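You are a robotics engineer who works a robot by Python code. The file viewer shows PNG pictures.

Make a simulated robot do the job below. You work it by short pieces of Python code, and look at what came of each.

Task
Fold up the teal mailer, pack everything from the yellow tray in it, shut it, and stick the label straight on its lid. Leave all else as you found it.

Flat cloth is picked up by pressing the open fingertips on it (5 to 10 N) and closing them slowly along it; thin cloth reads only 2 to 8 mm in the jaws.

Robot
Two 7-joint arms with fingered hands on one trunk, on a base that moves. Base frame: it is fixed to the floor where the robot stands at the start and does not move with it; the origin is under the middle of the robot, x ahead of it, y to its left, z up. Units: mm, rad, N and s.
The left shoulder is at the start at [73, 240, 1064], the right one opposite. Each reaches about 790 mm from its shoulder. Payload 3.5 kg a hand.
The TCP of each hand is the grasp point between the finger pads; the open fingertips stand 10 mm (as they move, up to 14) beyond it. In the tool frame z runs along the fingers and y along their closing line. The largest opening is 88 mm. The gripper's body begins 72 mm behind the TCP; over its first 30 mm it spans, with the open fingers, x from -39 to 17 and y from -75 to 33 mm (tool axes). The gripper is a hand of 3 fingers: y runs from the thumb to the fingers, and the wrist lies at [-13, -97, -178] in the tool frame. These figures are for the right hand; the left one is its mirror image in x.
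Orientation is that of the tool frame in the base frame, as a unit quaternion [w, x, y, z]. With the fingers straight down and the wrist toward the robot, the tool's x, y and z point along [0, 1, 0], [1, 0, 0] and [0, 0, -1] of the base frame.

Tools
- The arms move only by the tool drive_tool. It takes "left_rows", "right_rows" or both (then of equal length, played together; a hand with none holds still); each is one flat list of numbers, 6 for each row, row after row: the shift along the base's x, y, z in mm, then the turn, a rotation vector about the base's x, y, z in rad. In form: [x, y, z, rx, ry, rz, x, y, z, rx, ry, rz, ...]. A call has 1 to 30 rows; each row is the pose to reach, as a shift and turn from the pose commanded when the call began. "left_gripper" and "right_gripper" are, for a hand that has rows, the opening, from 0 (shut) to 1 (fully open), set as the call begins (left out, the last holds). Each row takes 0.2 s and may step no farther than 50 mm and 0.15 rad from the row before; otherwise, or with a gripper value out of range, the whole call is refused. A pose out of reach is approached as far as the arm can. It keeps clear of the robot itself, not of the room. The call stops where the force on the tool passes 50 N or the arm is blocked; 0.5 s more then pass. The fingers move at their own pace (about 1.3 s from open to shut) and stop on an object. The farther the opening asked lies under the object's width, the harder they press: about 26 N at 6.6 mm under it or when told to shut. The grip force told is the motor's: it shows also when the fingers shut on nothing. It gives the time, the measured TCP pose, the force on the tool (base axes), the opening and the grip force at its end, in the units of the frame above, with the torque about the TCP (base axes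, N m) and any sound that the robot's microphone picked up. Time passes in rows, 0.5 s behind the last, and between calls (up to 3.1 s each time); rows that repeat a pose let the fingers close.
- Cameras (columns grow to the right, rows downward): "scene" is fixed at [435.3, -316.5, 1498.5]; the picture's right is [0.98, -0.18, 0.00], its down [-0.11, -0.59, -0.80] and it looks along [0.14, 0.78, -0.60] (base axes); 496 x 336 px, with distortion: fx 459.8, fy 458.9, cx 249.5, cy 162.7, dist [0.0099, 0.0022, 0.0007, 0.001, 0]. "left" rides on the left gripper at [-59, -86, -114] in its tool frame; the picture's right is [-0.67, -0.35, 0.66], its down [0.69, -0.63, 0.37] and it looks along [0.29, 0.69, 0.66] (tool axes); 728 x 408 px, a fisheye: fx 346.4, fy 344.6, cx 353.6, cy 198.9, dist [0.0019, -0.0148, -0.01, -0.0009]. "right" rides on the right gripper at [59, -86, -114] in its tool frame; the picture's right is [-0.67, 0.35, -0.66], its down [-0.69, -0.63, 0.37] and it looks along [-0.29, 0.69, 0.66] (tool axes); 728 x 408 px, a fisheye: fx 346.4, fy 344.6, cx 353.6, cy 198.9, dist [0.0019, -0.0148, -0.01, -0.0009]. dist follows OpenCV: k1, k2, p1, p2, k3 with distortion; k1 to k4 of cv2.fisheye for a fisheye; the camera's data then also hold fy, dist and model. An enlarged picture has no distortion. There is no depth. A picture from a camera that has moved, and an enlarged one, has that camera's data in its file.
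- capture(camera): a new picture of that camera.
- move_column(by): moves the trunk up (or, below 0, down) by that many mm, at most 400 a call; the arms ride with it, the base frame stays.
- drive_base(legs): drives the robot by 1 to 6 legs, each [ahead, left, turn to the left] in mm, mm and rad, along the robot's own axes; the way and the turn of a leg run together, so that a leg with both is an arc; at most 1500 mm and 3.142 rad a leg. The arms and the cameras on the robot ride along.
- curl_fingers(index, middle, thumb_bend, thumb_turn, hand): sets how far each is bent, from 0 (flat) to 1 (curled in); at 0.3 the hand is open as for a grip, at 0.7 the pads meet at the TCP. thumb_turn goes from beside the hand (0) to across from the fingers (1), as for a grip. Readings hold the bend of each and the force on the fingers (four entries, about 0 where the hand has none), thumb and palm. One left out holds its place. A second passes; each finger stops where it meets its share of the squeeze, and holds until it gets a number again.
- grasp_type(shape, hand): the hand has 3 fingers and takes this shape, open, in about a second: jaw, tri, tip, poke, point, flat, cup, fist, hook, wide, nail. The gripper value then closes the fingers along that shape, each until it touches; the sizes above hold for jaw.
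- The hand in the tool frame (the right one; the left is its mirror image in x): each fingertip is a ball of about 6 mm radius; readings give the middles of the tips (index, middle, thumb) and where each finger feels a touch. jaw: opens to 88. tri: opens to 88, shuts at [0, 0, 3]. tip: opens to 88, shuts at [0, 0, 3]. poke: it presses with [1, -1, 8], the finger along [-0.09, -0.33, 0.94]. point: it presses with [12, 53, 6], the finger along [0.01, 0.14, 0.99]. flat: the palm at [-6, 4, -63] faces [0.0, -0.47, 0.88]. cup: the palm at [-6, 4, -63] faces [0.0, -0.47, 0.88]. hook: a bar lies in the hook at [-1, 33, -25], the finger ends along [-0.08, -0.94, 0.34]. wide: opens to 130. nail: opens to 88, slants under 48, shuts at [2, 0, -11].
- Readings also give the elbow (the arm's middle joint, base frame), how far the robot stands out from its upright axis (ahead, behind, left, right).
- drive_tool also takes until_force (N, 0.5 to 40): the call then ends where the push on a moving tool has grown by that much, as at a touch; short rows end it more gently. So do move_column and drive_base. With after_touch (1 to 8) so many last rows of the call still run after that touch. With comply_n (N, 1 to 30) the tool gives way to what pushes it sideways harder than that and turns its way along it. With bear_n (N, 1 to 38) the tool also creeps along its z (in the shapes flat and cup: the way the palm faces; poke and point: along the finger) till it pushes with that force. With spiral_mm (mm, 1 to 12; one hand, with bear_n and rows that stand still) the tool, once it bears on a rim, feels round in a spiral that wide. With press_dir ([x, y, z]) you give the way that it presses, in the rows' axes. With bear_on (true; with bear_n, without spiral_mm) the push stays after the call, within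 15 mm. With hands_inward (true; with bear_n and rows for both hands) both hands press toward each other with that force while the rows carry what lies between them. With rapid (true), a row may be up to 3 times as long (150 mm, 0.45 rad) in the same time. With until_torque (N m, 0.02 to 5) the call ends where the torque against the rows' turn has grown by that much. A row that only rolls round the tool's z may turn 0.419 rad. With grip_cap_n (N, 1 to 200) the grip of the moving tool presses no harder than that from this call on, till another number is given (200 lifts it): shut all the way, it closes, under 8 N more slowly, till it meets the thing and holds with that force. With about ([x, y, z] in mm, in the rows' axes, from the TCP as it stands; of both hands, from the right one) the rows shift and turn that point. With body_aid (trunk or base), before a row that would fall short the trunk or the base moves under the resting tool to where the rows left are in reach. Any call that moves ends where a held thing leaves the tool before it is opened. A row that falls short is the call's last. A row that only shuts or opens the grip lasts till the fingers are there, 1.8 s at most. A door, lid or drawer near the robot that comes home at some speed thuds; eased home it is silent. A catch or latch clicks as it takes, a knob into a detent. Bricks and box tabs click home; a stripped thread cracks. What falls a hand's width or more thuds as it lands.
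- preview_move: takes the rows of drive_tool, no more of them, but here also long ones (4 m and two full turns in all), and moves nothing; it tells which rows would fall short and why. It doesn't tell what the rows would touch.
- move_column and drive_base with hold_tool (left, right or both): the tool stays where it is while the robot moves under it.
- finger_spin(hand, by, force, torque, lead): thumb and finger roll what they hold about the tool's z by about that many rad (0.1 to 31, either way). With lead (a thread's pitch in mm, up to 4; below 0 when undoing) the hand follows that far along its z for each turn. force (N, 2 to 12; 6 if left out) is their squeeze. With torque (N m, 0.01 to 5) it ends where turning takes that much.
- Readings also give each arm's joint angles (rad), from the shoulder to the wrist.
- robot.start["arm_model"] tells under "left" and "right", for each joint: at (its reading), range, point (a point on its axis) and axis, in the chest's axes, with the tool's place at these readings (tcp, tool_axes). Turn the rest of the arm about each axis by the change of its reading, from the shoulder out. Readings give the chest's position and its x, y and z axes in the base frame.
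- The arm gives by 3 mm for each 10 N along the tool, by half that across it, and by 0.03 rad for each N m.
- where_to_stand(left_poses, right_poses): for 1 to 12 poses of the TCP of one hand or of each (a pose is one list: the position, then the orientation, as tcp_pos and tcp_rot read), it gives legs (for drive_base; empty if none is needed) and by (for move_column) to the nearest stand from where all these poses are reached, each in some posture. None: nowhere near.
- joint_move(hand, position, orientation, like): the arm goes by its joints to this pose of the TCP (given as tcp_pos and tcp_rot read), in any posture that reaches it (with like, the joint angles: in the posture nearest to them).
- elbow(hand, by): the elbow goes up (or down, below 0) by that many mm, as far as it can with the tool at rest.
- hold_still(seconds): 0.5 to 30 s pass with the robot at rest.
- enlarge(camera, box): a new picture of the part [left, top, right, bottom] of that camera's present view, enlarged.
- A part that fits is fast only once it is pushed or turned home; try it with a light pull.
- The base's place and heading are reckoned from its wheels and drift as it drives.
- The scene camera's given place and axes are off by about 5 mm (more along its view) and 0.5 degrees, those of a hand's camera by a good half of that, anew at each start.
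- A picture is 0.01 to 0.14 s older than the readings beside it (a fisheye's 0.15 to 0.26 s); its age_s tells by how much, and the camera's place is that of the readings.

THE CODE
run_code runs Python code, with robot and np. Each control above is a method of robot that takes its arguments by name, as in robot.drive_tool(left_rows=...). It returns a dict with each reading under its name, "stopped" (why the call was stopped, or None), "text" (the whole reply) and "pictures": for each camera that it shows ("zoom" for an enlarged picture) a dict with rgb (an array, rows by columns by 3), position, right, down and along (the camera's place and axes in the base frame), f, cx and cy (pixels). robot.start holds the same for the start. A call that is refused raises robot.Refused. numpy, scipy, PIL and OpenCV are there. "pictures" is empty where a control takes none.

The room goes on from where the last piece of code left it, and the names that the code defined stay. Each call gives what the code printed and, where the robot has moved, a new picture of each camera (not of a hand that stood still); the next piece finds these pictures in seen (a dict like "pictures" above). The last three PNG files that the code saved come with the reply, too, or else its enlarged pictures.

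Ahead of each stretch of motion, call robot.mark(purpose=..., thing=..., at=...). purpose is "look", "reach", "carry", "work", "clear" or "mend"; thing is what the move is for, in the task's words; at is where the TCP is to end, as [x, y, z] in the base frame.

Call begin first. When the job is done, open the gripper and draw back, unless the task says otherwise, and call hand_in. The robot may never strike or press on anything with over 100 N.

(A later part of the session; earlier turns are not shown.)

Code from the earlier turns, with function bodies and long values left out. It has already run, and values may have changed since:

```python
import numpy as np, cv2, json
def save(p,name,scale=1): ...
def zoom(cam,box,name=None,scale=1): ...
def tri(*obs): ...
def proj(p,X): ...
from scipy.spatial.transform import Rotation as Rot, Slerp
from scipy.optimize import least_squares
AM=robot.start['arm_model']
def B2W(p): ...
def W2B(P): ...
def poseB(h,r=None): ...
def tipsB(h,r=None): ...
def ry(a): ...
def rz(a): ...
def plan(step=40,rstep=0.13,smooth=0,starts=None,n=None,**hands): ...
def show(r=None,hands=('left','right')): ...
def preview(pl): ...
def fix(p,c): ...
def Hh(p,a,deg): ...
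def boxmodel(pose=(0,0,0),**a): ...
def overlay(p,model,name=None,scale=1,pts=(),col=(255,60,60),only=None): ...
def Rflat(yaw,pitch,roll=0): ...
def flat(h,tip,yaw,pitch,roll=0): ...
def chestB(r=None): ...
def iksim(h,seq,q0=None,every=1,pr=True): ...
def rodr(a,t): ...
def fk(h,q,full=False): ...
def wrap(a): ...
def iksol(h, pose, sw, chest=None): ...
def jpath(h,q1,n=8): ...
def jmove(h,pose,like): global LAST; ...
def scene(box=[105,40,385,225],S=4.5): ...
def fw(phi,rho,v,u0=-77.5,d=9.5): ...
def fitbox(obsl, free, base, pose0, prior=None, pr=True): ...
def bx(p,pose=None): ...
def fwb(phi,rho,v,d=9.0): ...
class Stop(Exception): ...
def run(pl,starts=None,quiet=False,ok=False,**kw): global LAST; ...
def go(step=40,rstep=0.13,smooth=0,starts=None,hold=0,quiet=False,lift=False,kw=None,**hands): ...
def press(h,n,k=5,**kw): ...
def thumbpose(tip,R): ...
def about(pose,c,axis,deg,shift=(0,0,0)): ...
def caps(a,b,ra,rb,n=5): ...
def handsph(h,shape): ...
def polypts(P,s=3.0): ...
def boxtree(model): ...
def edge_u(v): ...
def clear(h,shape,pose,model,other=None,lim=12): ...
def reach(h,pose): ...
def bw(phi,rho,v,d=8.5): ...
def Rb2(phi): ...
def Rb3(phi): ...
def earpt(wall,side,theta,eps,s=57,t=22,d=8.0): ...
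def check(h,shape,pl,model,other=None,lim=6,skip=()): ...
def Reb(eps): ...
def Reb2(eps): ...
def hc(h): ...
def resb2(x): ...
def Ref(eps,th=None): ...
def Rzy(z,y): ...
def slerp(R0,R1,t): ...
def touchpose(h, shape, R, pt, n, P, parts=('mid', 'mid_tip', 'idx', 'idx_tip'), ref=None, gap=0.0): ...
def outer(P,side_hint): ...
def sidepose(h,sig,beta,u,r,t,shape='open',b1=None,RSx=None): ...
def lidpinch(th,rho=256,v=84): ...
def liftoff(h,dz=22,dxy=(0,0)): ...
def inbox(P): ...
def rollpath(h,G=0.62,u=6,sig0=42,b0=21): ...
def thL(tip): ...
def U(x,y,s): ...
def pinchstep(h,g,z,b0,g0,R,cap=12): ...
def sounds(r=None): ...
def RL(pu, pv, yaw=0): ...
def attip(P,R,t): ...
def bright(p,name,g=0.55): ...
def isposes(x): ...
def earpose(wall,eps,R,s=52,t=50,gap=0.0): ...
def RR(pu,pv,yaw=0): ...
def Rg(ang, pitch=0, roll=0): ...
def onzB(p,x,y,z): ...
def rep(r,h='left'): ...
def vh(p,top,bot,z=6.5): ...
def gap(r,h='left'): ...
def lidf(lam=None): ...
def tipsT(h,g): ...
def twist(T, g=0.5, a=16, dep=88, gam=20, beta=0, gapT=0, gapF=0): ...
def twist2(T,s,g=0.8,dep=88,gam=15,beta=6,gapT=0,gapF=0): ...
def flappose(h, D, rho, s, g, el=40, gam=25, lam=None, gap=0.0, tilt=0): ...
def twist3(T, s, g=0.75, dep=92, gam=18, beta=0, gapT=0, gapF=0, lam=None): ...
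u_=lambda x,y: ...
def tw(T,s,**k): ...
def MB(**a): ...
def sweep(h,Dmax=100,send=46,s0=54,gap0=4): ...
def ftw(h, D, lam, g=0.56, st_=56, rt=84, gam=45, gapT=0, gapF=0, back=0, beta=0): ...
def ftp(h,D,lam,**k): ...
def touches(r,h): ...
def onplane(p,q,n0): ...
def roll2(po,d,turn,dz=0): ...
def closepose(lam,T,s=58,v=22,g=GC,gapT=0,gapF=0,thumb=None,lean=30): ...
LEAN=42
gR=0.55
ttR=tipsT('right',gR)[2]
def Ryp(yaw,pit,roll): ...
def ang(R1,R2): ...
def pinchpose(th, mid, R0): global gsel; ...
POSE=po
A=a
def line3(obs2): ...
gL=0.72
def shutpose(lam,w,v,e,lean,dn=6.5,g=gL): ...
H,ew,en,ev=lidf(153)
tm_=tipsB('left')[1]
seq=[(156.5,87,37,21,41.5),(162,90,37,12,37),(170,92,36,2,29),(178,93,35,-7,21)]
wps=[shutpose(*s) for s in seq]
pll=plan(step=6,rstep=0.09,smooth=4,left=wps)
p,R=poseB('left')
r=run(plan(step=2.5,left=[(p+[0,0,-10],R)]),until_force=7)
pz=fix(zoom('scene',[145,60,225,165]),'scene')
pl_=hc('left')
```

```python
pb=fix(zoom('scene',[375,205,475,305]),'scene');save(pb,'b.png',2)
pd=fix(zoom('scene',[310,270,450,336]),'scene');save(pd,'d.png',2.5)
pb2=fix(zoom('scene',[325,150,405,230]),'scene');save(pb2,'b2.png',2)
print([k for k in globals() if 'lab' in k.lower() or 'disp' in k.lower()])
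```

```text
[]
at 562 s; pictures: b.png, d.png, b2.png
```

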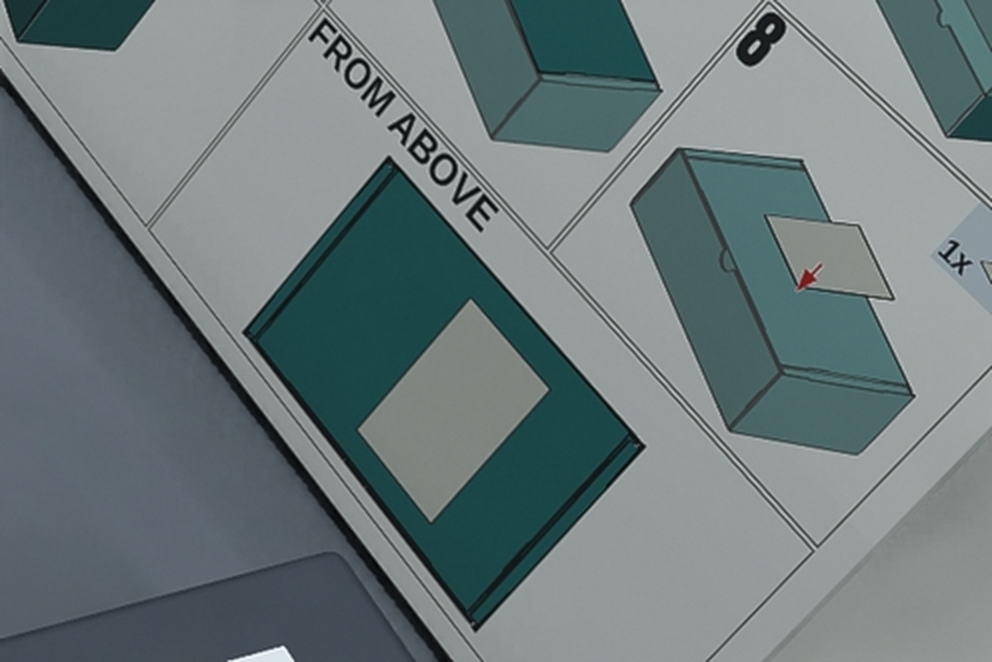

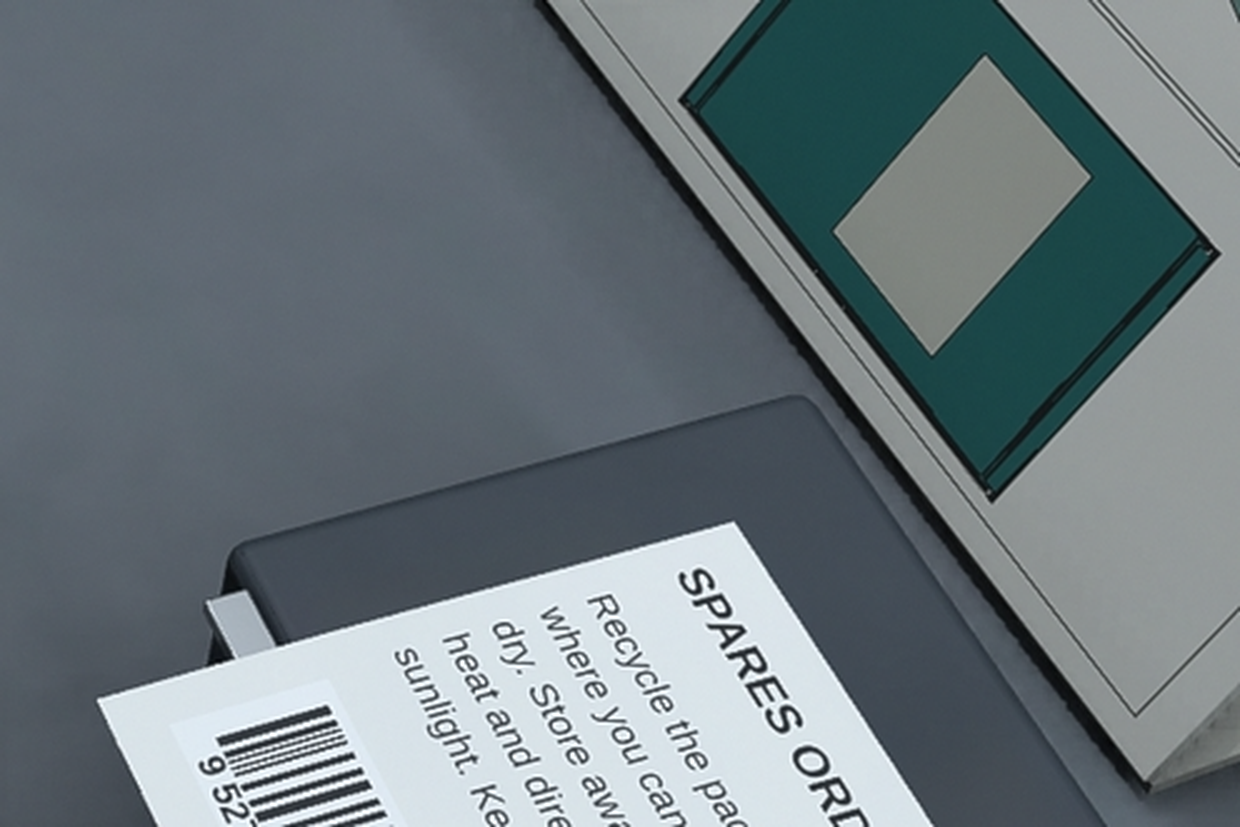

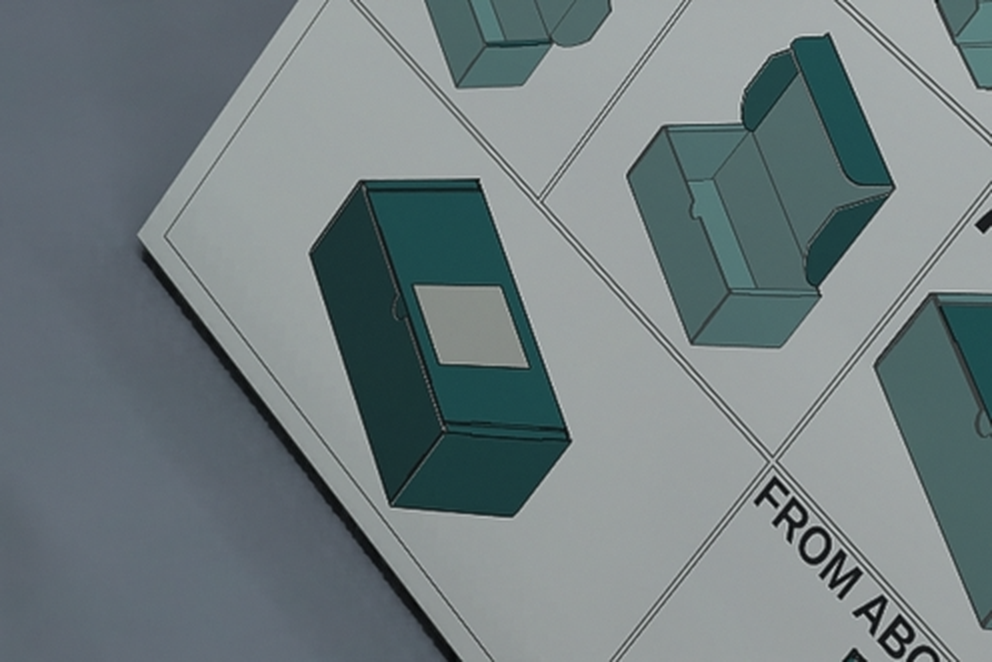

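```python
Hm=cv2.getPerspectiveTransform(np.float32([(388,157),(645,446),(476,630),(244,332)]),np.float32([(78.5,124),(78.5,-124),(-78.5,-124),(-78.5,124)]))
Lq=cv2.perspectiveTransform(np.float32([[(471,298),(549,389),(431,522),(357,430)]]),Hm)[0];print(Lq.round(1),Lq.mean(0))
for z_ in (70,73,76):
    print(z_,[onzB(pd,*U(x,y,2.5),z_).round(1) for x,y in((97,700),(734,521),(934,827),(157,827),(208,602),(247,591),(232,550),(805,396))])
pl_=hc('left');pr_=hc('right')
for p in (pl_,pr_): print(proj(p,B2W(np.array([[-77,-611,73],[35,-625,73.]]))))
print(chestB())
```

```text
[[ 57.9  17.3]
 [ 57.1 -58.6]
 [-57.6 -58.8]
 [-58.2  17.5]] [ -0.2192 -20.6381]
70 [array([ -75.9, -609.1,   70. ]), array([  37.5, -622.6,   70. ]), array([  30.4, -680.5,   70. ]), array([ -79., -632.,   70.]), array([ -50.1, -600.8,   70. ]), array([ -43.2, -601.6,   70. ]), array([ -41.3, -593.9,   70. ]), array([  64.4, -607.1,   70. ])]
73 [array([ -77.2, -610.8,   73. ]), array([  35.6, -624.2,   73. ]), array([  28.6, -681.7,   73. ]), array([ -80.3, -633.6,   73. ]), array([ -51.7, -602.5,   73. ]), array([ -44.8, -603.2,   73. ]), array([ -42.8, -595.6,   73. ]), array([  62.4, -608.7,   73. ])]
76 [array([ -78.5, -612.3,   76. ]), array([  33.7, -625.7,   76. ]), array([  26.7, -682.9,   76. ]), array([ -81.6, -635. ,   76. ]), array([ -53.1, -604.1,   76. ]), array([ -46.2, -604.9,   76. ]), array([ -44.2, -597.3,   76. ]), array([  60.4, -610.3,   76. ])]
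[[699.6306  -9.1199]
 [653.5507 -44.6252]]
[[-1552.1661 -1166.8063]
 [ -419.0151  -151.3753]]
(array([-552.6507,    2.5702,  291.3   ]), array([[ 0.9908, -0.0001,  0.1357],
       [ 0.0002,  1.    , -0.0003],
       [-0.1357,  0.0003,  0.9908]]))
at 562 s; pictures: none, as the robot has not moved
```

```python
LH=-6.8;eL=rz(LH)[:,0];Ledge=np.array([-81.7,-648.5,73.])
def Rlab(head,pitch,up,relyaw=0):
    # label axis heading (deg), pitch down (deg); up=+1: tool y up
    Rl=rz(head)@ry(pitch)
    return Rl@rz(relyaw)@Rzy((1,0,0),(0,0,up))
def allik(h,pose,n=60,seed=0):
    rng=np.random.default_rng(seed);cp,C=chestB();rg=np.array(AM[h]['range']);out=[]
    pt=C.T@(pose[0]-cp);Rt=C.T@pose[1]
    for k in range(n):
        q=rng.uniform(rg[:,0],rg[:,1]);q[:4]=np.array([0.6,0.8,-0.6,1.5])+rng.normal(0,0.4,4);q=np.clip(q,rg[:,0]+.01,rg[:,1]-.01)
        def f(q):
            P,Rc,pts,axs=fk(h,q,True);return np.r_[(pt-P)/200,Rot.from_matrix(Rt@Rc.T).as_rotvec()]
        o=least_squares(f,q,bounds=(rg[:,0],rg[:,1]),max_nfev=60)
        if o.cost<1e-6:
            pts=fk(h,o.x,True)[2];out.append((np.minimum(o.x-rg[:,0],rg[:,1]-o.x).min(),o.x,cp+C@pts[3]))
    return out
print(ry(10)@np.array([1,0,0]))
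for up in (-1,1):
    G=(Ledge+8*eL,Rlab(LH,0,up));Pl=(bx((-47,-20.6,104)),Rlab(POSE[2],16,up))
    for nm,po_ in(('grasp',G),('place',Pl)):
        sols=allik('right',po_,30);print(up,nm,reach('right',po_),len(sols))
        for m_,q,el in sorted(sols,key=lambda x:(np.sign(x[1][5]),np.sign(x[1][6]),x[2][2]))[::2]: print('   ',round(m_,2),q.round(2),el.round(0))
```

```text
[ 0.9848  0.     -0.1736]
-1 grasp 479 22
    0.09 [ 0.48  0.5   1.05  1.49  1.15 -1.71  2.91] [-391. -394.   55.]
    0.01 [-0.14  1.59 -0.15  1.45  1.91 -0.27  2.99] [-502. -542.  283.]
    0.4 [-0.02  1.71 -0.41  1.46  2.36 -0.14  2.6 ] [-487. -540.  312.]
    0.24 [ 0.04  1.74 -0.51  1.47  2.62 -0.12  2.37] [-482. -539.  319.]
    0.01 [ 0.1   1.76 -0.6   1.47  2.86 -0.1   2.15] [-479. -538.  324.]
    0.35 [ 0.47  1.81 -1.05  1.49 -2.52 -0.12  1.3 ] [-466. -534.  339.]
    0.42 [ 0.53  1.81 -1.12  1.49 -2.44 -0.12  1.23] [-465. -534.  341.]
    0.6 [ 0.72  1.82 -1.34  1.5  -2.26 -0.14  1.08] [-460. -533.  346.]
    0.99 [-0.16  1.42  0.07  1.45 -1.69  0.48 -0.26] [-517. -539.  240.]
    0.77 [ 0.35  1.8  -0.91  1.48  0.37  0.11 -1.71] [-469. -535.  336.]
    0.75 [ 0.51  1.81 -1.1   1.49  0.62  0.12 -1.95] [-465. -534.  341.]
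-1 place 356 21
    0.09 [ 0.62 -0.15 -0.55  2.07  0.85 -2.77 -1.35] [-363. -160.   32.]
    0.05 [ 1.01  0.33 -0.88  2.1   1.58 -2.81 -0.57] [-254. -267.  116.]
    0.41 [ 1.26  0.5  -1.12  2.11  1.55 -2.43 -0.57] [-216. -293.  193.]
    0.4 [ 1.49  0.59 -1.34  2.11  1.53 -2.14 -0.55] [-199. -295.  263.]
    0.07 [ 0.51 -0.33 -0.47  2.07  1.58  2.52 -0.63] [-402. -116.   31.]
    0.01 [ 0.98  0.31 -0.86  2.09  2.16  2.85  0.  ] [-259. -264.  109.]
    0.21 [ 1.11  0.41 -0.98  2.1   2.49  2.65  0.36] [-236. -281.  146.]
    0.0 [ 1.68  0.61 -1.53  2.11 -2.86  1.91  1.37] [-195. -286.  318.]
    0.07 [ 1.75  0.62 -1.59  2.11 -2.79  1.83  1.45] [-196. -280.  336.]
    0.1 [ 1.79  0.61 -1.63  2.11 -2.76  1.79  1.49] [-196. -277.  346.]
    0.38 [ 2.12  0.54 -1.95  2.11 -2.48  1.4   1.85] [-215. -231.  430.]
1 grasp 576 17
    0.04 [ 0.45  0.56  1.05  0.74  2.82 -1.4  -1.78] [-399. -410.   61.]
    0.7 [ 0.36  1.14 -0.78  0.73 -1.32 -1.64 -2.31] [-429. -498.  151.]
    0.69 [ 0.28  1.04 -0.41  0.73  0.57  1.5  -0.04] [-442. -489.  129.]
    0.7 [ 0.36  1.14 -0.77  0.73  0.82  1.64 -0.15] [-430. -498.  150.]
    0.7 [ 0.41  0.58  0.93  0.74 -0.97  1.36  0.53] [-408. -415.   62.]
    0.7 [ 0.34  0.65  0.69  0.73 -0.65  1.31  0.44] [-424. -430.   67.]
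    0.69 [ 0.28  0.75  0.42  0.73 -0.29  1.3   0.32] [-438. -447.   78.]
    0.69 [0.24 0.89 0.05 0.73 0.15 1.35 0.14] [-446. -469.  100.]
    0.69 [ 0.26  1.   -0.28  0.73  0.46  1.45  0.  ] [-444. -484.  121.]
1 place 375 17
    0.38 [ 0.09 -0.02 -0.7   1.96 -1.55 -0.83  1.65] [-508. -214.  -15.]
    0.36 [ 0.06 -0.05 -0.68  1.96 -1.6  -0.79  1.65] [-514. -207.  -14.]
    0.54 [ 0.39  0.28 -0.97  1.98 -1.09 -1.38  1.79] [-415. -290.    3.]
    0.53 [ 0.82  0.47 -1.37  1.99 -0.51 -2.06  2.21] [-302. -320.   77.]
    0.52 [ 0.93  0.49 -1.47  1.99 -0.34 -2.23  2.36] [-280. -318.   99.]
    0.23 [-0.03 -0.17 -0.61  1.95  1.01  0.61 -1.77] [-539. -173.   -8.]
    0.12 [-0.11 -0.28 -0.54  1.95  0.82  0.46 -1.56] [-558. -141.    4.]
    0.01 [-0.18 -0.4  -0.49  1.95  0.5   0.36 -1.26] [-571. -111.   19.]
    0.53 [ 0.68  0.43 -1.24  1.98  1.27  1.85 -2.26] [-335. -318.   50.]
at 562 s; pictures: none, as the robot has not moved
```

```python
A.update(L=89.5,T=90,Dr=90,Dl=90)
def rect(c,e1,e2): c,e1,e2=map(np.array,(c,e1,e2));return np.array([c-e1-e2,c+e1-e2,c+e1+e2,c-e1+e2])
eV=rz(LH)[:,1]
DISP={'dtop':rect(Ledge+eL*(33+53)+[0,0,-3],eL*53,eV*57),'dfront':rect(Ledge+eL*33+[0,0,-40],(0,0,36),eV*57),'dleft':rect(Ledge+eL*86+eV*57+[0,0,-40],(0,0,36),eL*53),'bar':rect(Ledge+eL*28+[0,0,-1],eL*4,eV*48)}
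def MBD(**a): m=MB(**a);m.update(DISP);return m
for p_ in (8,12,16,20):
    for up in (1,-1):
        R=Rlab(POSE[2],p_,up);P=bx((57,-20.6,76))-R[:,2]*(114-8)
        print(p_,up,inbox(P).round(0),clear('right',0.02,(P,R),MB(),None,8),clear('right',0.14,(P,R),MB(),None,8))
G=(Ledge+8*eL,Rlab(LH,0,1));preG=(G[0]-45*eL,G[1])
print(clear('right',0.35,G,MBD(),None,15))
r1=attip(bx((102,-140,62)),Ryp(92,30,52),ttR);r2=attip(bx((50,-215,100)),Ryp(55,18,20),ttR);r3=(np.array([-90,-450,110.]),Rlab(15,5,1));r4=(preG[0]+[-5,60,8],Rlab(0,0,1))
plr=plan(step=42,smooth=30,right=[(poseB('right')[0]+[10,0,0],poseB('right')[1]),r1,r2,r3,r4,preG]);N=len(plr['right']);print(N)
check('right',0.4,plr['right'],MBD(),None,8);iksim('right',plr['right'],every=3)
Rw=Rzy((0,0,-1),-rz(POSE[2])[:,1]);Lw=(bx((25,35,135)),Rw);p,R=poseB('left')
pll=plan(step=30,smooth=14,left=[(p+[0,0,22],R),Lw]);print(len(pll['left']));iksim('left',pll['left'],every=3)
check('left',0.6,pll['left'],MB(),None,8)
```

```text
8 1 [-48. -21.  91.] ['th_tip-L 1', 'th-T -9'] ['th_tip-L -4', 'th-T -8']
8 -1 [-48. -21.  91.] ['mid_tip-L 3', 'mid-F -7', 'idx_tip-L 3', 'idx-T -7'] ['mid_tip-L -2', 'mid-T -8', 'idx_tip-L -2', 'idx-L -7']
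12 1 [-47. -21.  98.] ['th-F -5'] ['th_tip-L 4', 'th-F -7']
12 -1 [-47. -21.  98.] ['mid-T -7', 'idx-F -3'] ['mid_tip-L 5', 'mid-T -8', 'idx_tip-L 6', 'idx-F -4']
16 1 [-45. -21. 105.] ['th-F 4'] ['th-F 2']
16 -1 [-45. -21. 105.] ['mid-F -6', 'idx-F 7'] ['mid-F -6', 'idx-F 5']
20 1 [-43. -21. 112.] [] []
20 -1 [-43. -21. 112.] ['mid-F 3'] ['mid-F 2']
[]
18
0 q [ 1.21  0.82 -1.3   0.96 -0.15  0.91  1.76] err 0.0 0.0 elbow [-244. -381.  211.] wrist [  15. -309.  110.]
3 q [ 0.87  1.04 -0.94  1.35  0.05  0.68  1.39] err 0.0 0.0 elbow [-319. -457.  187.] wrist [ -59. -364.  106.]
6 q [ 0.45  1.02 -0.48  1.62  0.18  0.57  0.96] err 0.0 0.0 elbow [-399. -478.  135.] wrist [-130. -385.   93.]
9 q [ 0.08  0.93 -0.11  1.7   0.17  0.65  0.63] err 0.0 0.0 elbow [-490. -478.  102.] wrist [-206. -447.   66.]
12 q [-0.1   0.79  0.15  1.6   0.09  0.87  0.36] err 0.0 0.0 elbow [-543. -457.   78.] wrist [-264. -510.   30.]
15 q [-0.08  0.75  0.28  1.29  0.04  1.12  0.26] err 0.0 0.0 elbow [-539. -452.   72.] wrist [-297. -584.   -9.]
17 q [0.06 0.79 0.3  0.96 0.   1.25 0.23] err 0.0 0.0 elbow [-499. -459.   79.] wrist [-297. -636.  -24.]
14
0 q [ 1.83  0.93 -1.65  2.07  1.33 -1.02  2.1 ] err 0.0 0.0 elbow [-229.  363.  381.] wrist [-172.   98.  286.]
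3 q [ 1.78  0.96 -1.61  1.96  1.45 -0.81  1.46] err 0.0 0.0 elbow [-232.  373.  371.] wrist [-137.  114.  289.]
6 q [ 1.73  0.94 -1.54  1.8   1.79 -0.75  0.72] err 0.0 0.0 elbow [-228.  371.  357.] wrist [-98. 124. 293.]
9 q [ 1.62  0.87 -1.37  1.6   2.12 -0.94  0.1 ] err 0.0 0.0 elbow [-219.  361.  327.] wrist [-57. 125. 301.]
12 q [ 1.56  0.75 -1.21  1.38  2.32 -1.25 -0.31] err 0.0 0.0 elbow [-207.  334.  303.] wrist [-17. 118. 309.]
13 q [ 1.55  0.7  -1.17  1.3   2.37 -1.36 -0.42] err 0.0 0.0 elbow [-203.  321.  298.] wrist [ -5. 114. 313.]
at 562 s; pictures: none, as the robot has not moved
```

```python
pl={'right':plr['right'],'left':plan(smooth=14,n=N,left=[(p+[0,0,22],R),Lw])['left']}
preview(pl)
robot.mark(purpose='reach',thing='label',at=B2W(preG[0]).round(0).tolist())
r=run(pl,right_gripper=0.4)
pr_=hc('right');overlay(pr_,{**DISP,'lab':rect(Ledge+57*eL,57*eL,38*eV)},'r.png',scale=2)
pl_=hc('left');overlay(pl_,MB(),'l.png',scale=2,only=('L','F','Rl','Rr'))
ps=scene();save(ps,'s.png')
```

```text
18 rows: every row is in reach
left fingertips at the last pose, as now bent (base frame): [[506.0, 620.0, 991.0], [520.0, 617.0, 992.0], [499.0, 688.0, 993.0]]
right fingertips at the last pose, as now bent (base frame): [[568.0, -10.0, 965.0], [569.0, -24.0, 965.0], [567.0, -15.0, 904.0]]
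t 567.2 stopped None []
right tcp [-116.4 -642.6   73.6] y [-0. -0.  1.] z [ 0.99 -0.12  0.  ] F [ 0.4 -0.3  0.9] w 34.6 ff [0.1, 0.1, 0.0, 0.1, 0.1, 0.1]
   tips [[-112.1, -637.8, 96.5], [-114.3, -652.1, 96.6], [-114.2, -642.6, 49.7]] q [0.056, 0.787, 0.312, 0.963, 0.005, 1.243, 0.229] elbow [-501. -458.   81.]
left tcp [-22.4  18.7 132.3] y [-0.06 -1.   -0.01] z [-0.    0.01 -1.  ] F [-0.5 -0.6  0.3] w 65.2 ff [0.0, 0.1, 0.0, 0.1, 0.0, 0.0]
   tips [[-29.7, -17.3, 128.2], [-16.0, -19.6, 128.8], [-19.2, 55.8, 129.9]] q [1.604, 0.716, -1.264, 1.309, 2.41, -1.3, -0.459] elbow [-205.  325.  314.]
  >> ["left joints allow a turn about the tool's z of: [1.047, -2.967]", "right joints allow a turn about the tool's z of: [4.189, -3.142]"]
at 567 s; pictures: scene, right, left, r.png, l.png, s.png
```

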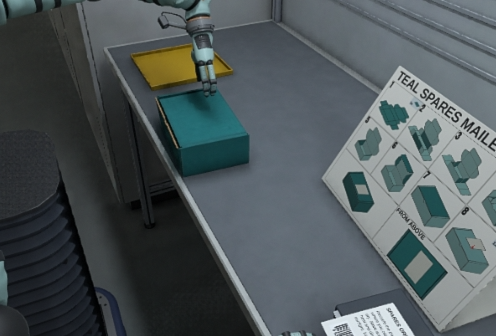

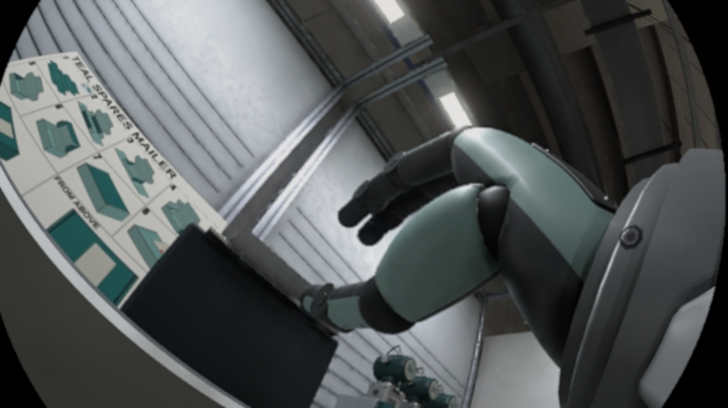

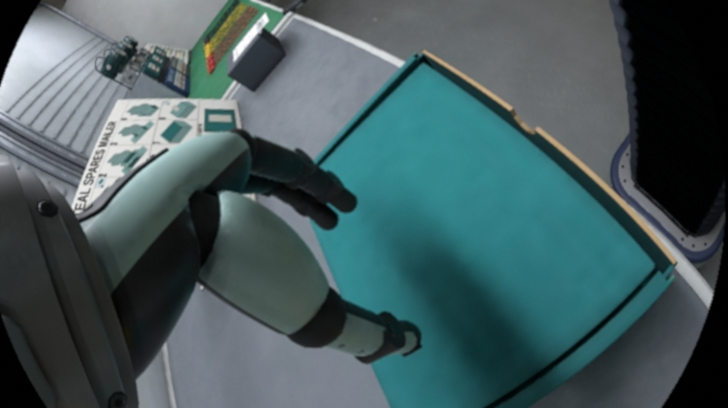

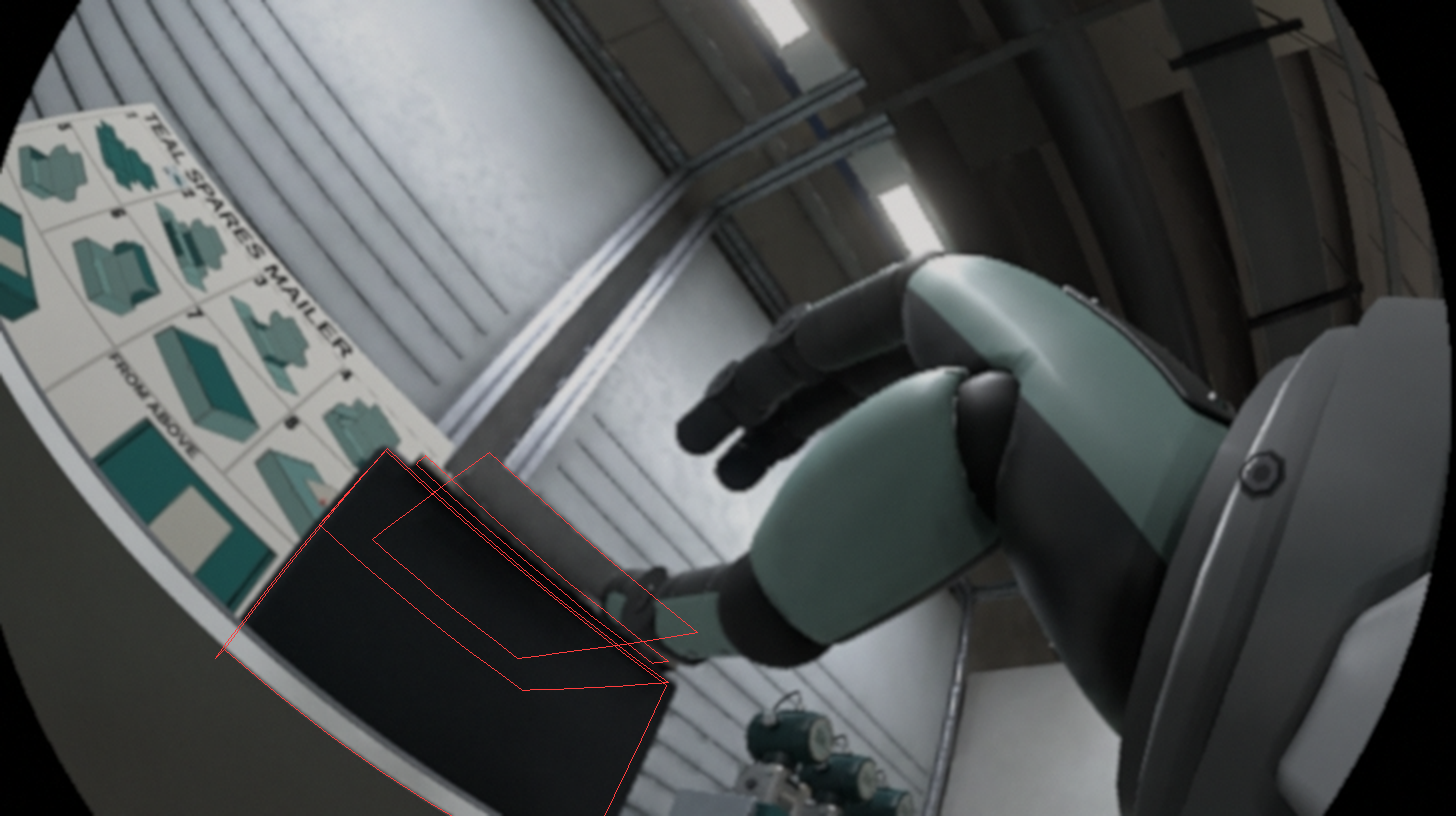

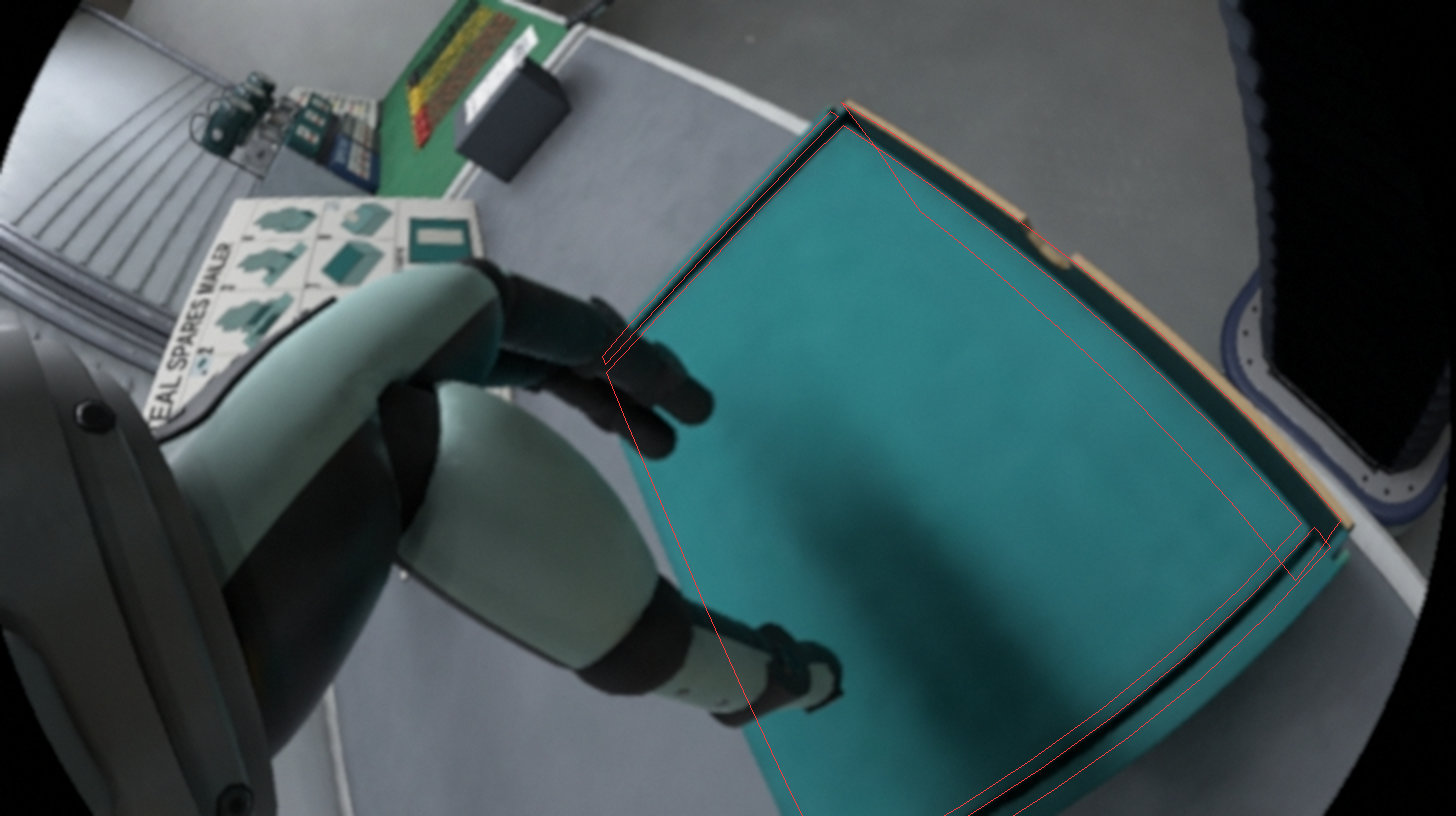

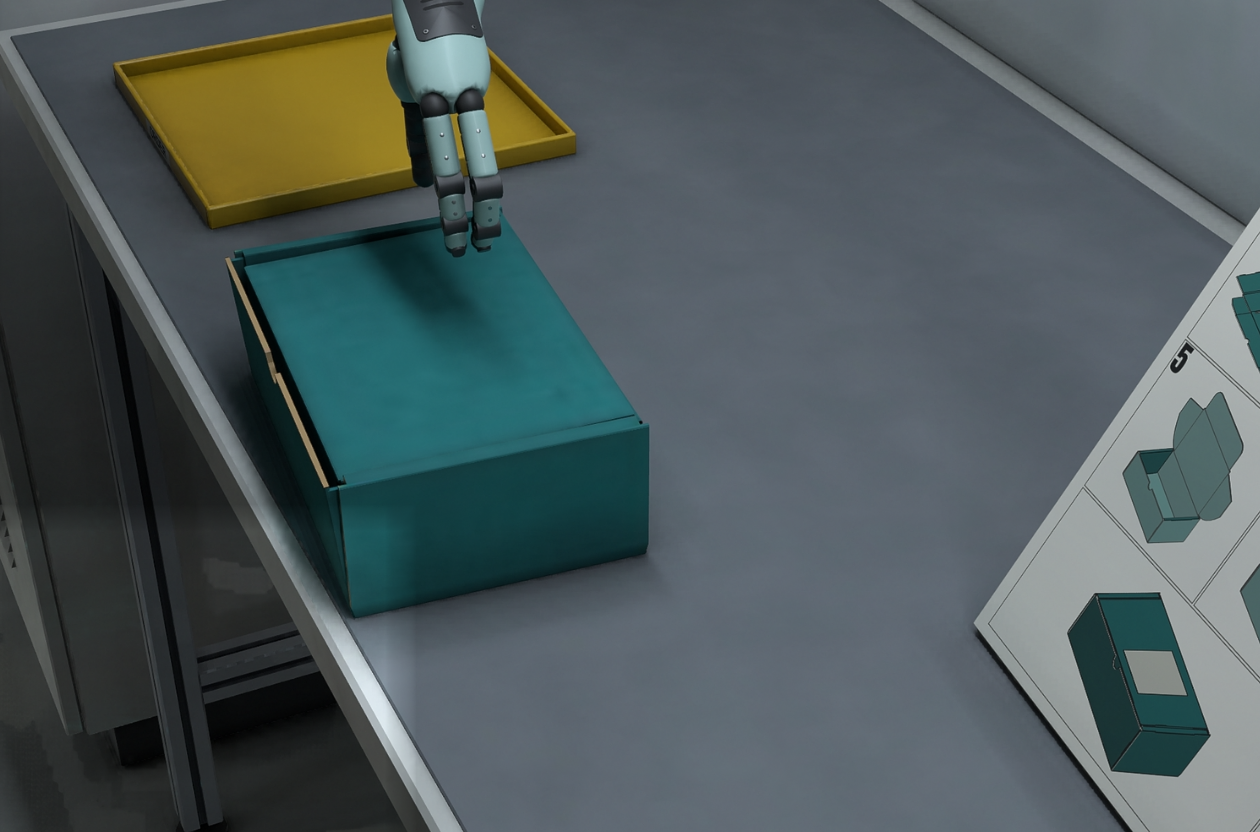

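```python
pq=fix(zoom('right',[195,205,345,355]),'right');overlay(pq,{'lab':rect(Ledge+57*eL,57*eL,38*eV)},'q.png',scale=1.5,pts=list(tipsB('right')))
pd=fix(zoom('scene',[280,290,370,336]),'scene');overlay(pd,{'lab':rect(Ledge+57*eL,57*eL,38*eV)},'d.png',scale=2.5,pts=list(tipsB('right')))
pq2=fix(zoom('left',[220,0,310,90]),'left');overlay(pq2,{'lab':rect(Ledge+57*eL,57*eL,38*eV)},'q2.png',scale=1.5,pts=list(tipsB('right')))
```

```text
at 567 s; pictures: q.png, d.png, q2.png
```

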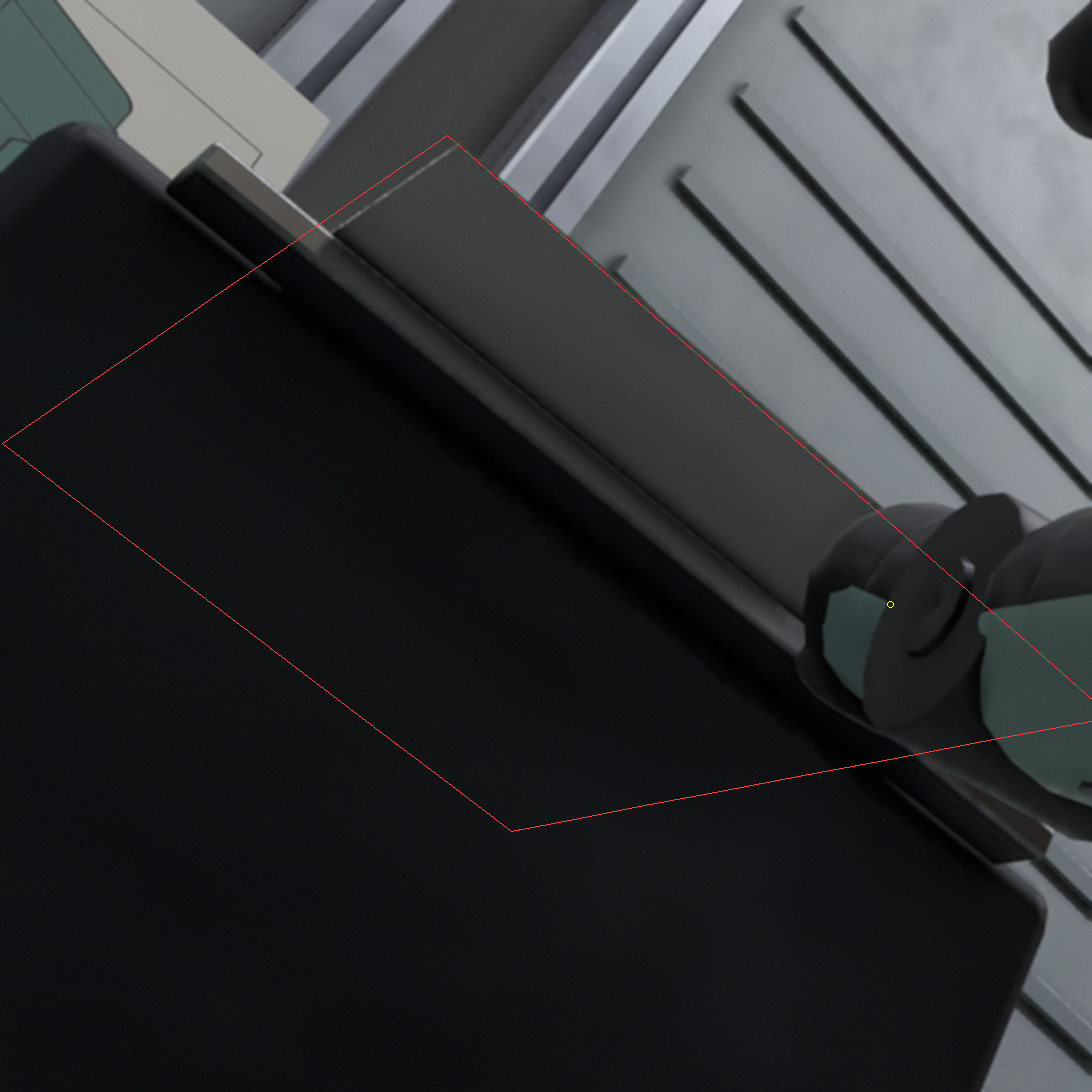

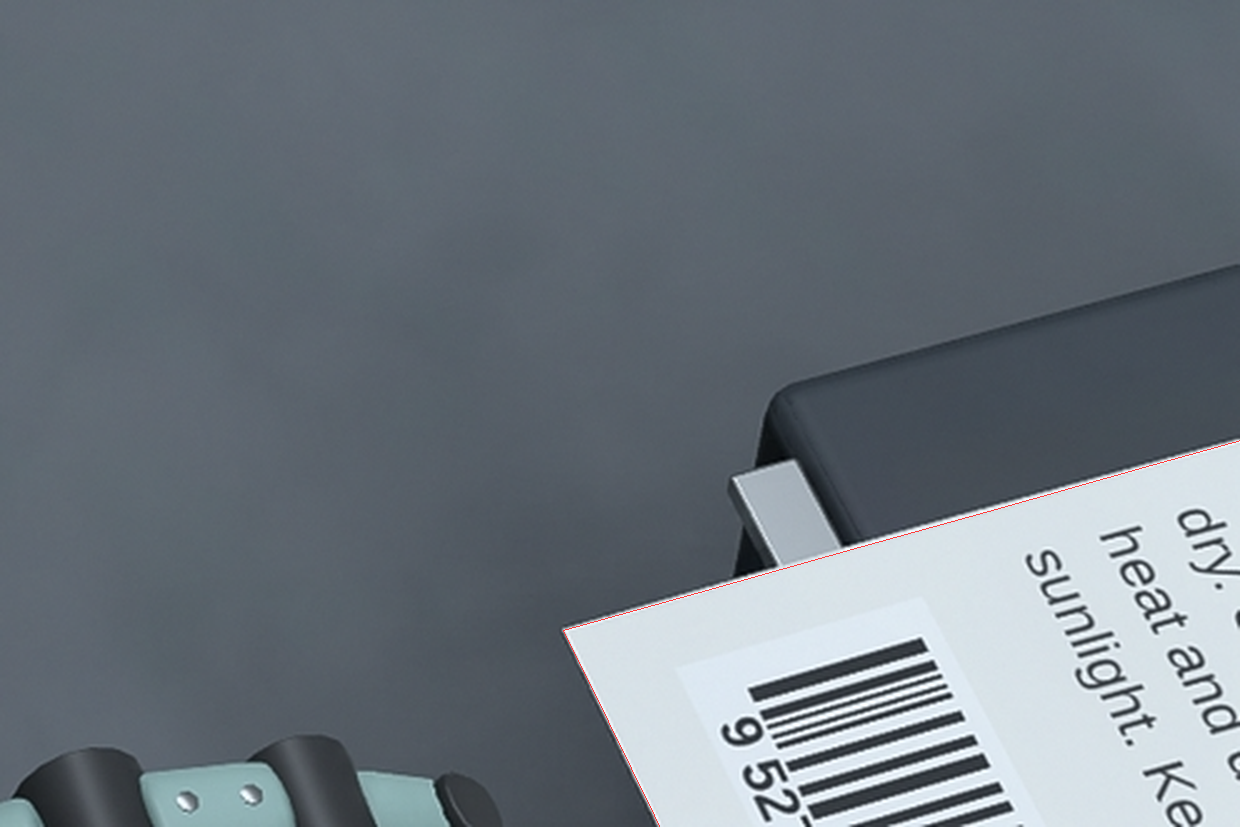

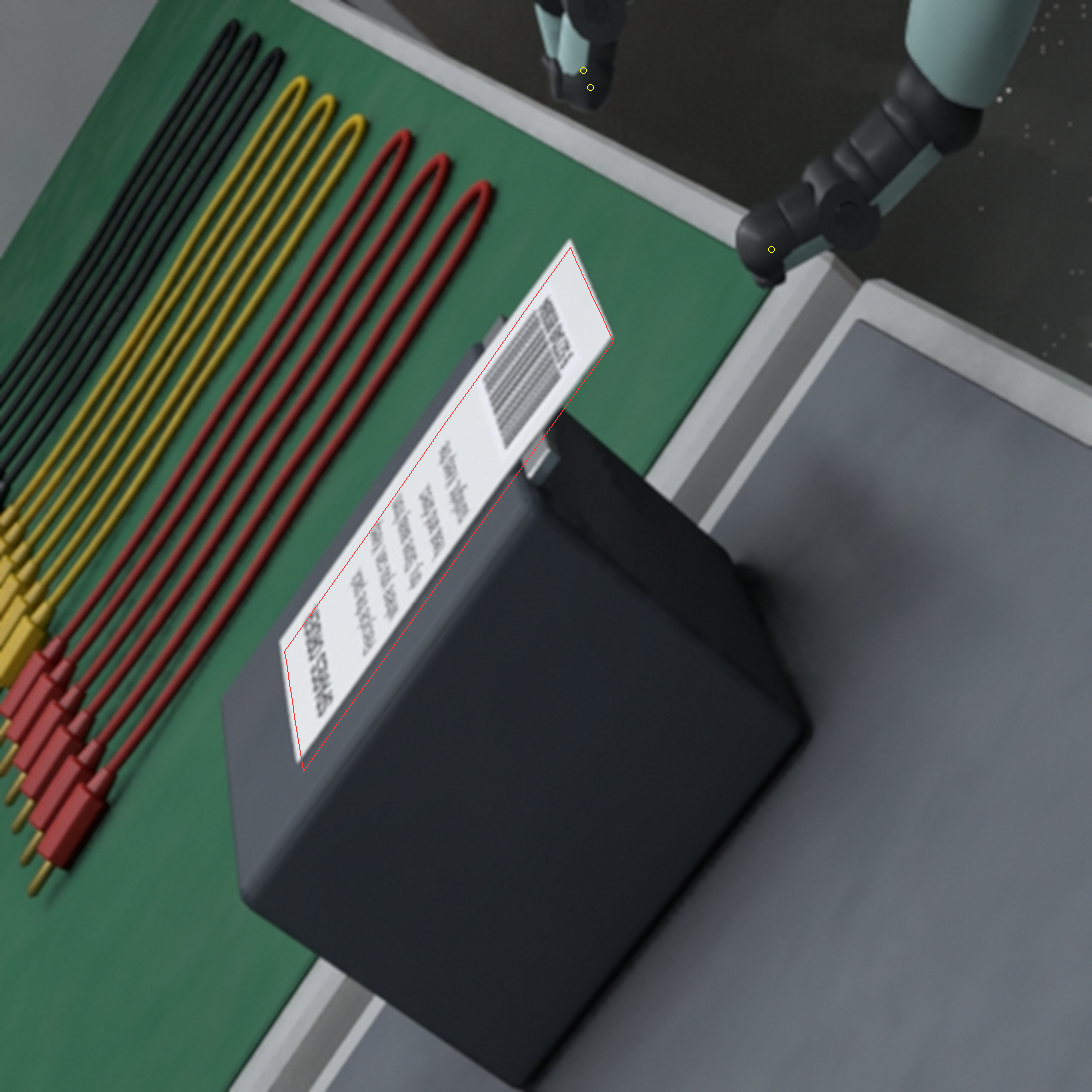

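```python
X,e=tri((pq,*U(458,144,1.5)),(pd,*U(562,629,2.5)),(pq2,*U(613,336,1.5)));print(W2B(X).round(1),e)
Ledge=W2B(X)-38*eV;print(Ledge)
G=(Ledge+9*eL+[0,0,0.3],Rlab(LH,0,1))
robot.mark(purpose='reach',thing='label',at=B2W(G[0]).round(0).tolist())
r=run(plan(step=16,right=[G]),right_gripper=0.2,quiet=True);rep(r,'right')
pq=fix(zoom('right',[255,170,405,320]),'right');overlay(pq,{'lab':rect(Ledge+57*eL,57*eL,38*eV)},'q.png',scale=1.2,pts=list(tipsB('right')))
pq2=fix(zoom('left',[235,0,295,60]),'left');overlay(pq2,{'lab':rect(Ledge+57*eL,57*eL,38*eV)},'q2.png',scale=1.2,pts=list(tipsB('right')))
print(tipsB('right').round(1))
```

```text
[ -77.7 -611.4   73.3] [0.6, 0.5, 0.3]
[ -82.1839 -649.1117   73.3   ]
t 568.3 stop None tcp [ -74.8 -654.1   75.1] w 19.4 gf 2.2 ff [0.0, 0.1, 0.1, 0.0, 0.0, 0.0] F [-0.  -0.5 -0.2]
    tips [[4.9, 12.8, 3.0], [-8.7, 16.3, 2.5], [0.7, -15.7, 1.8]] B z [87.9 91.4 59.4] []
[[ -71.3 -649.6   87.9]
 [ -73.4 -663.    91.4]
 [ -73.  -653.7   59.4]]
at 568 s; pictures: scene, right, q.png, q2.png
```

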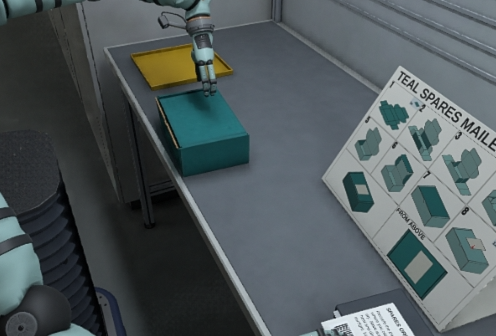

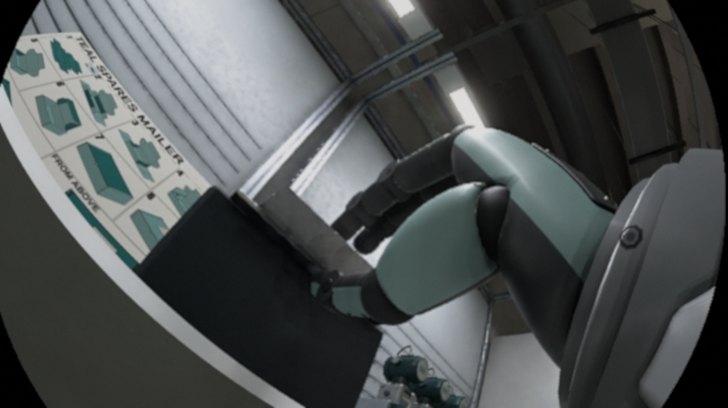

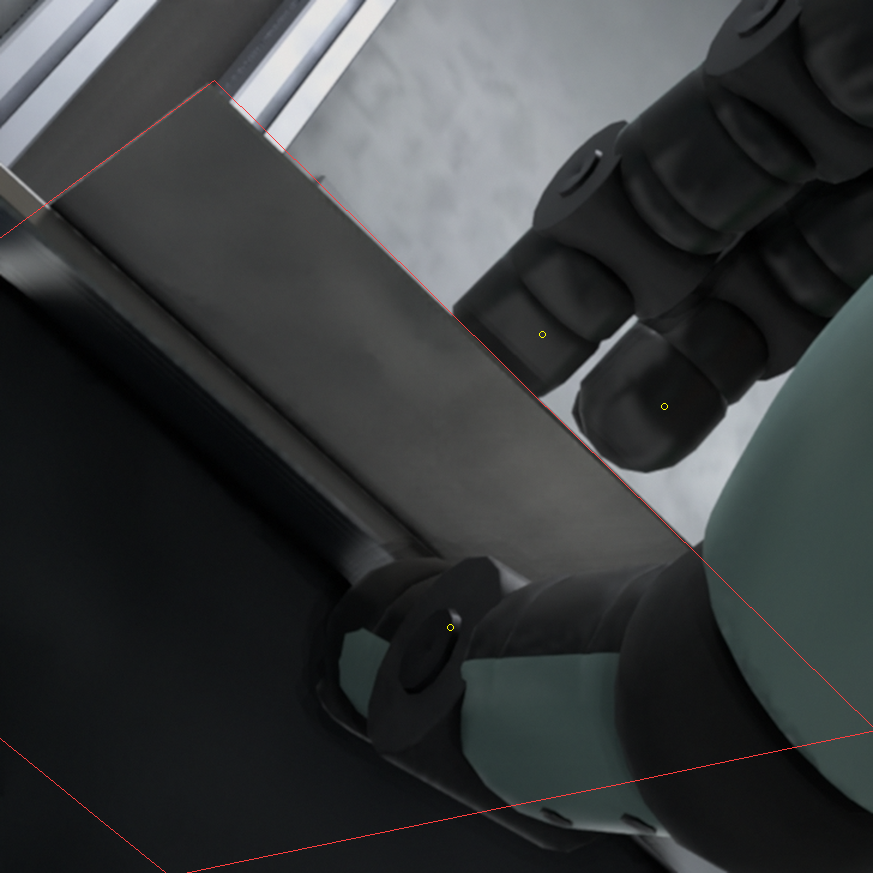

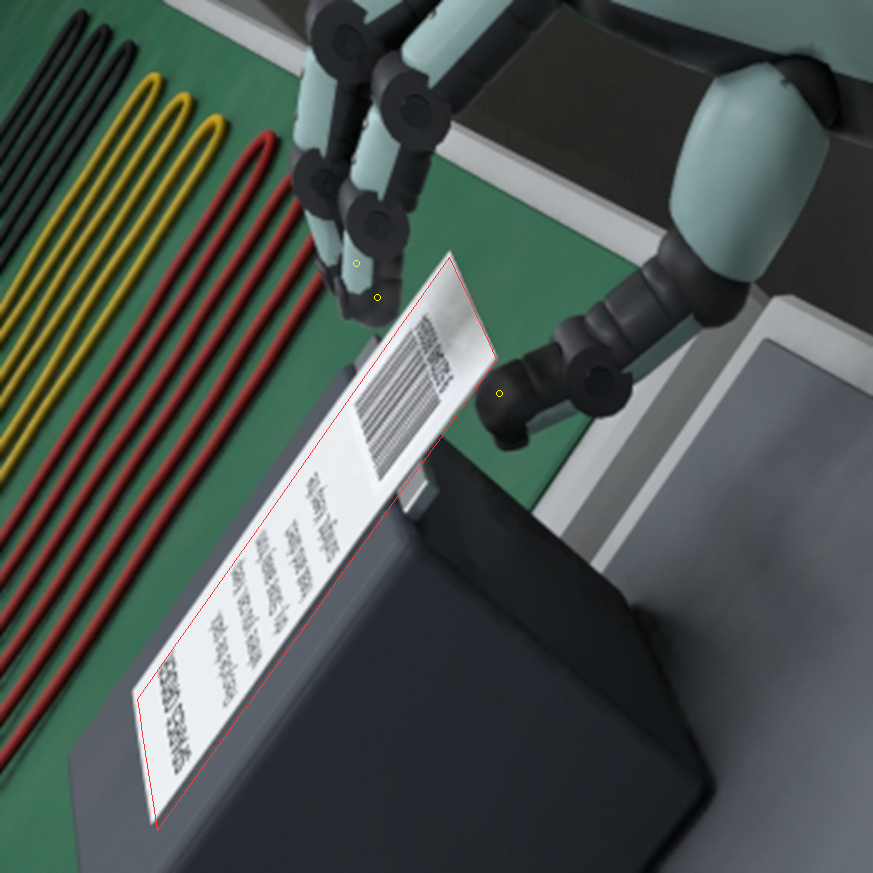

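```python
robot.mark(purpose='reach',thing='label',at=B2W(poseB('right')[0]).round(0).tolist())
r=run({'right':[poseB('right')]},right_gripper=0.0,grip_cap_n=12);rep(r,'right')
pq=fix(zoom('right',[255,170,405,320]),'right');overlay(pq,{'lab':rect(Ledge+57*eL,57*eL,38*eV)},'q.png',scale=1.2,pts=list(tipsB('right')))
pq2=fix(zoom('left',[235,0,295,60]),'left');overlay(pq2,{'lab':rect(Ledge+57*eL,57*eL,38*eV)},'q2.png',scale=1.2,pts=list(tipsB('right')))
```

```text
t 570.0 stopped None [('left_mean force', [-0.09, 0.05, 0.06]), ('right_mean force', [0.01, -0.28, 0.4])]
right tcp [ -74.4 -654.6   74.8] y [ 0. -0.  1.] z [ 0.99 -0.11 -0.  ] F [-0.3 -0.7  0.1] w 0.1 ff [7.3, 2.3, 0.0, 0.1, 8.6, 0.1]
   tips [[-70.0, -649.0, 77.8], [-73.8, -664.7, 78.8], [-72.9, -654.3, 70.5]] q [0.264, 0.829, 0.227, 0.696, -0.07, 1.335, 0.237] elbow [-442. -460.   94.]
  >> ['left_mean force: [-0.09, 0.05, 0.06]', 'right_mean force: [0.01, -0.28, 0.4]', 'right_touch: [[6.6, -0.1, 2.8], [-8.2, -0.5, 2.3], [0.0, -1.1, 1.9]]', "right joints allow a turn about the tool's z of: [4.189, -0.349]"]
t 570.0 stop None tcp [ -74.4 -654.6   74.8] w 0.1 gf 12.0 ff [7.3, 2.3, 0.0, 0.1, 8.6, 0.1] F [-0.1 -0.3  0.4]
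    tips [[6.0, 3.0, 3.7], [-10.0, 4.0, 1.8], [0.4, -4.3, 1.5]] B z [77.8 78.8 70.5] ['right_touch: [[6.6, -0.1, 2.8], [-8.2, -0.5, 2.3], [0.0, -1.1, 1.9]]']
at 570 s; pictures: scene, right, q.png, q2.png
```

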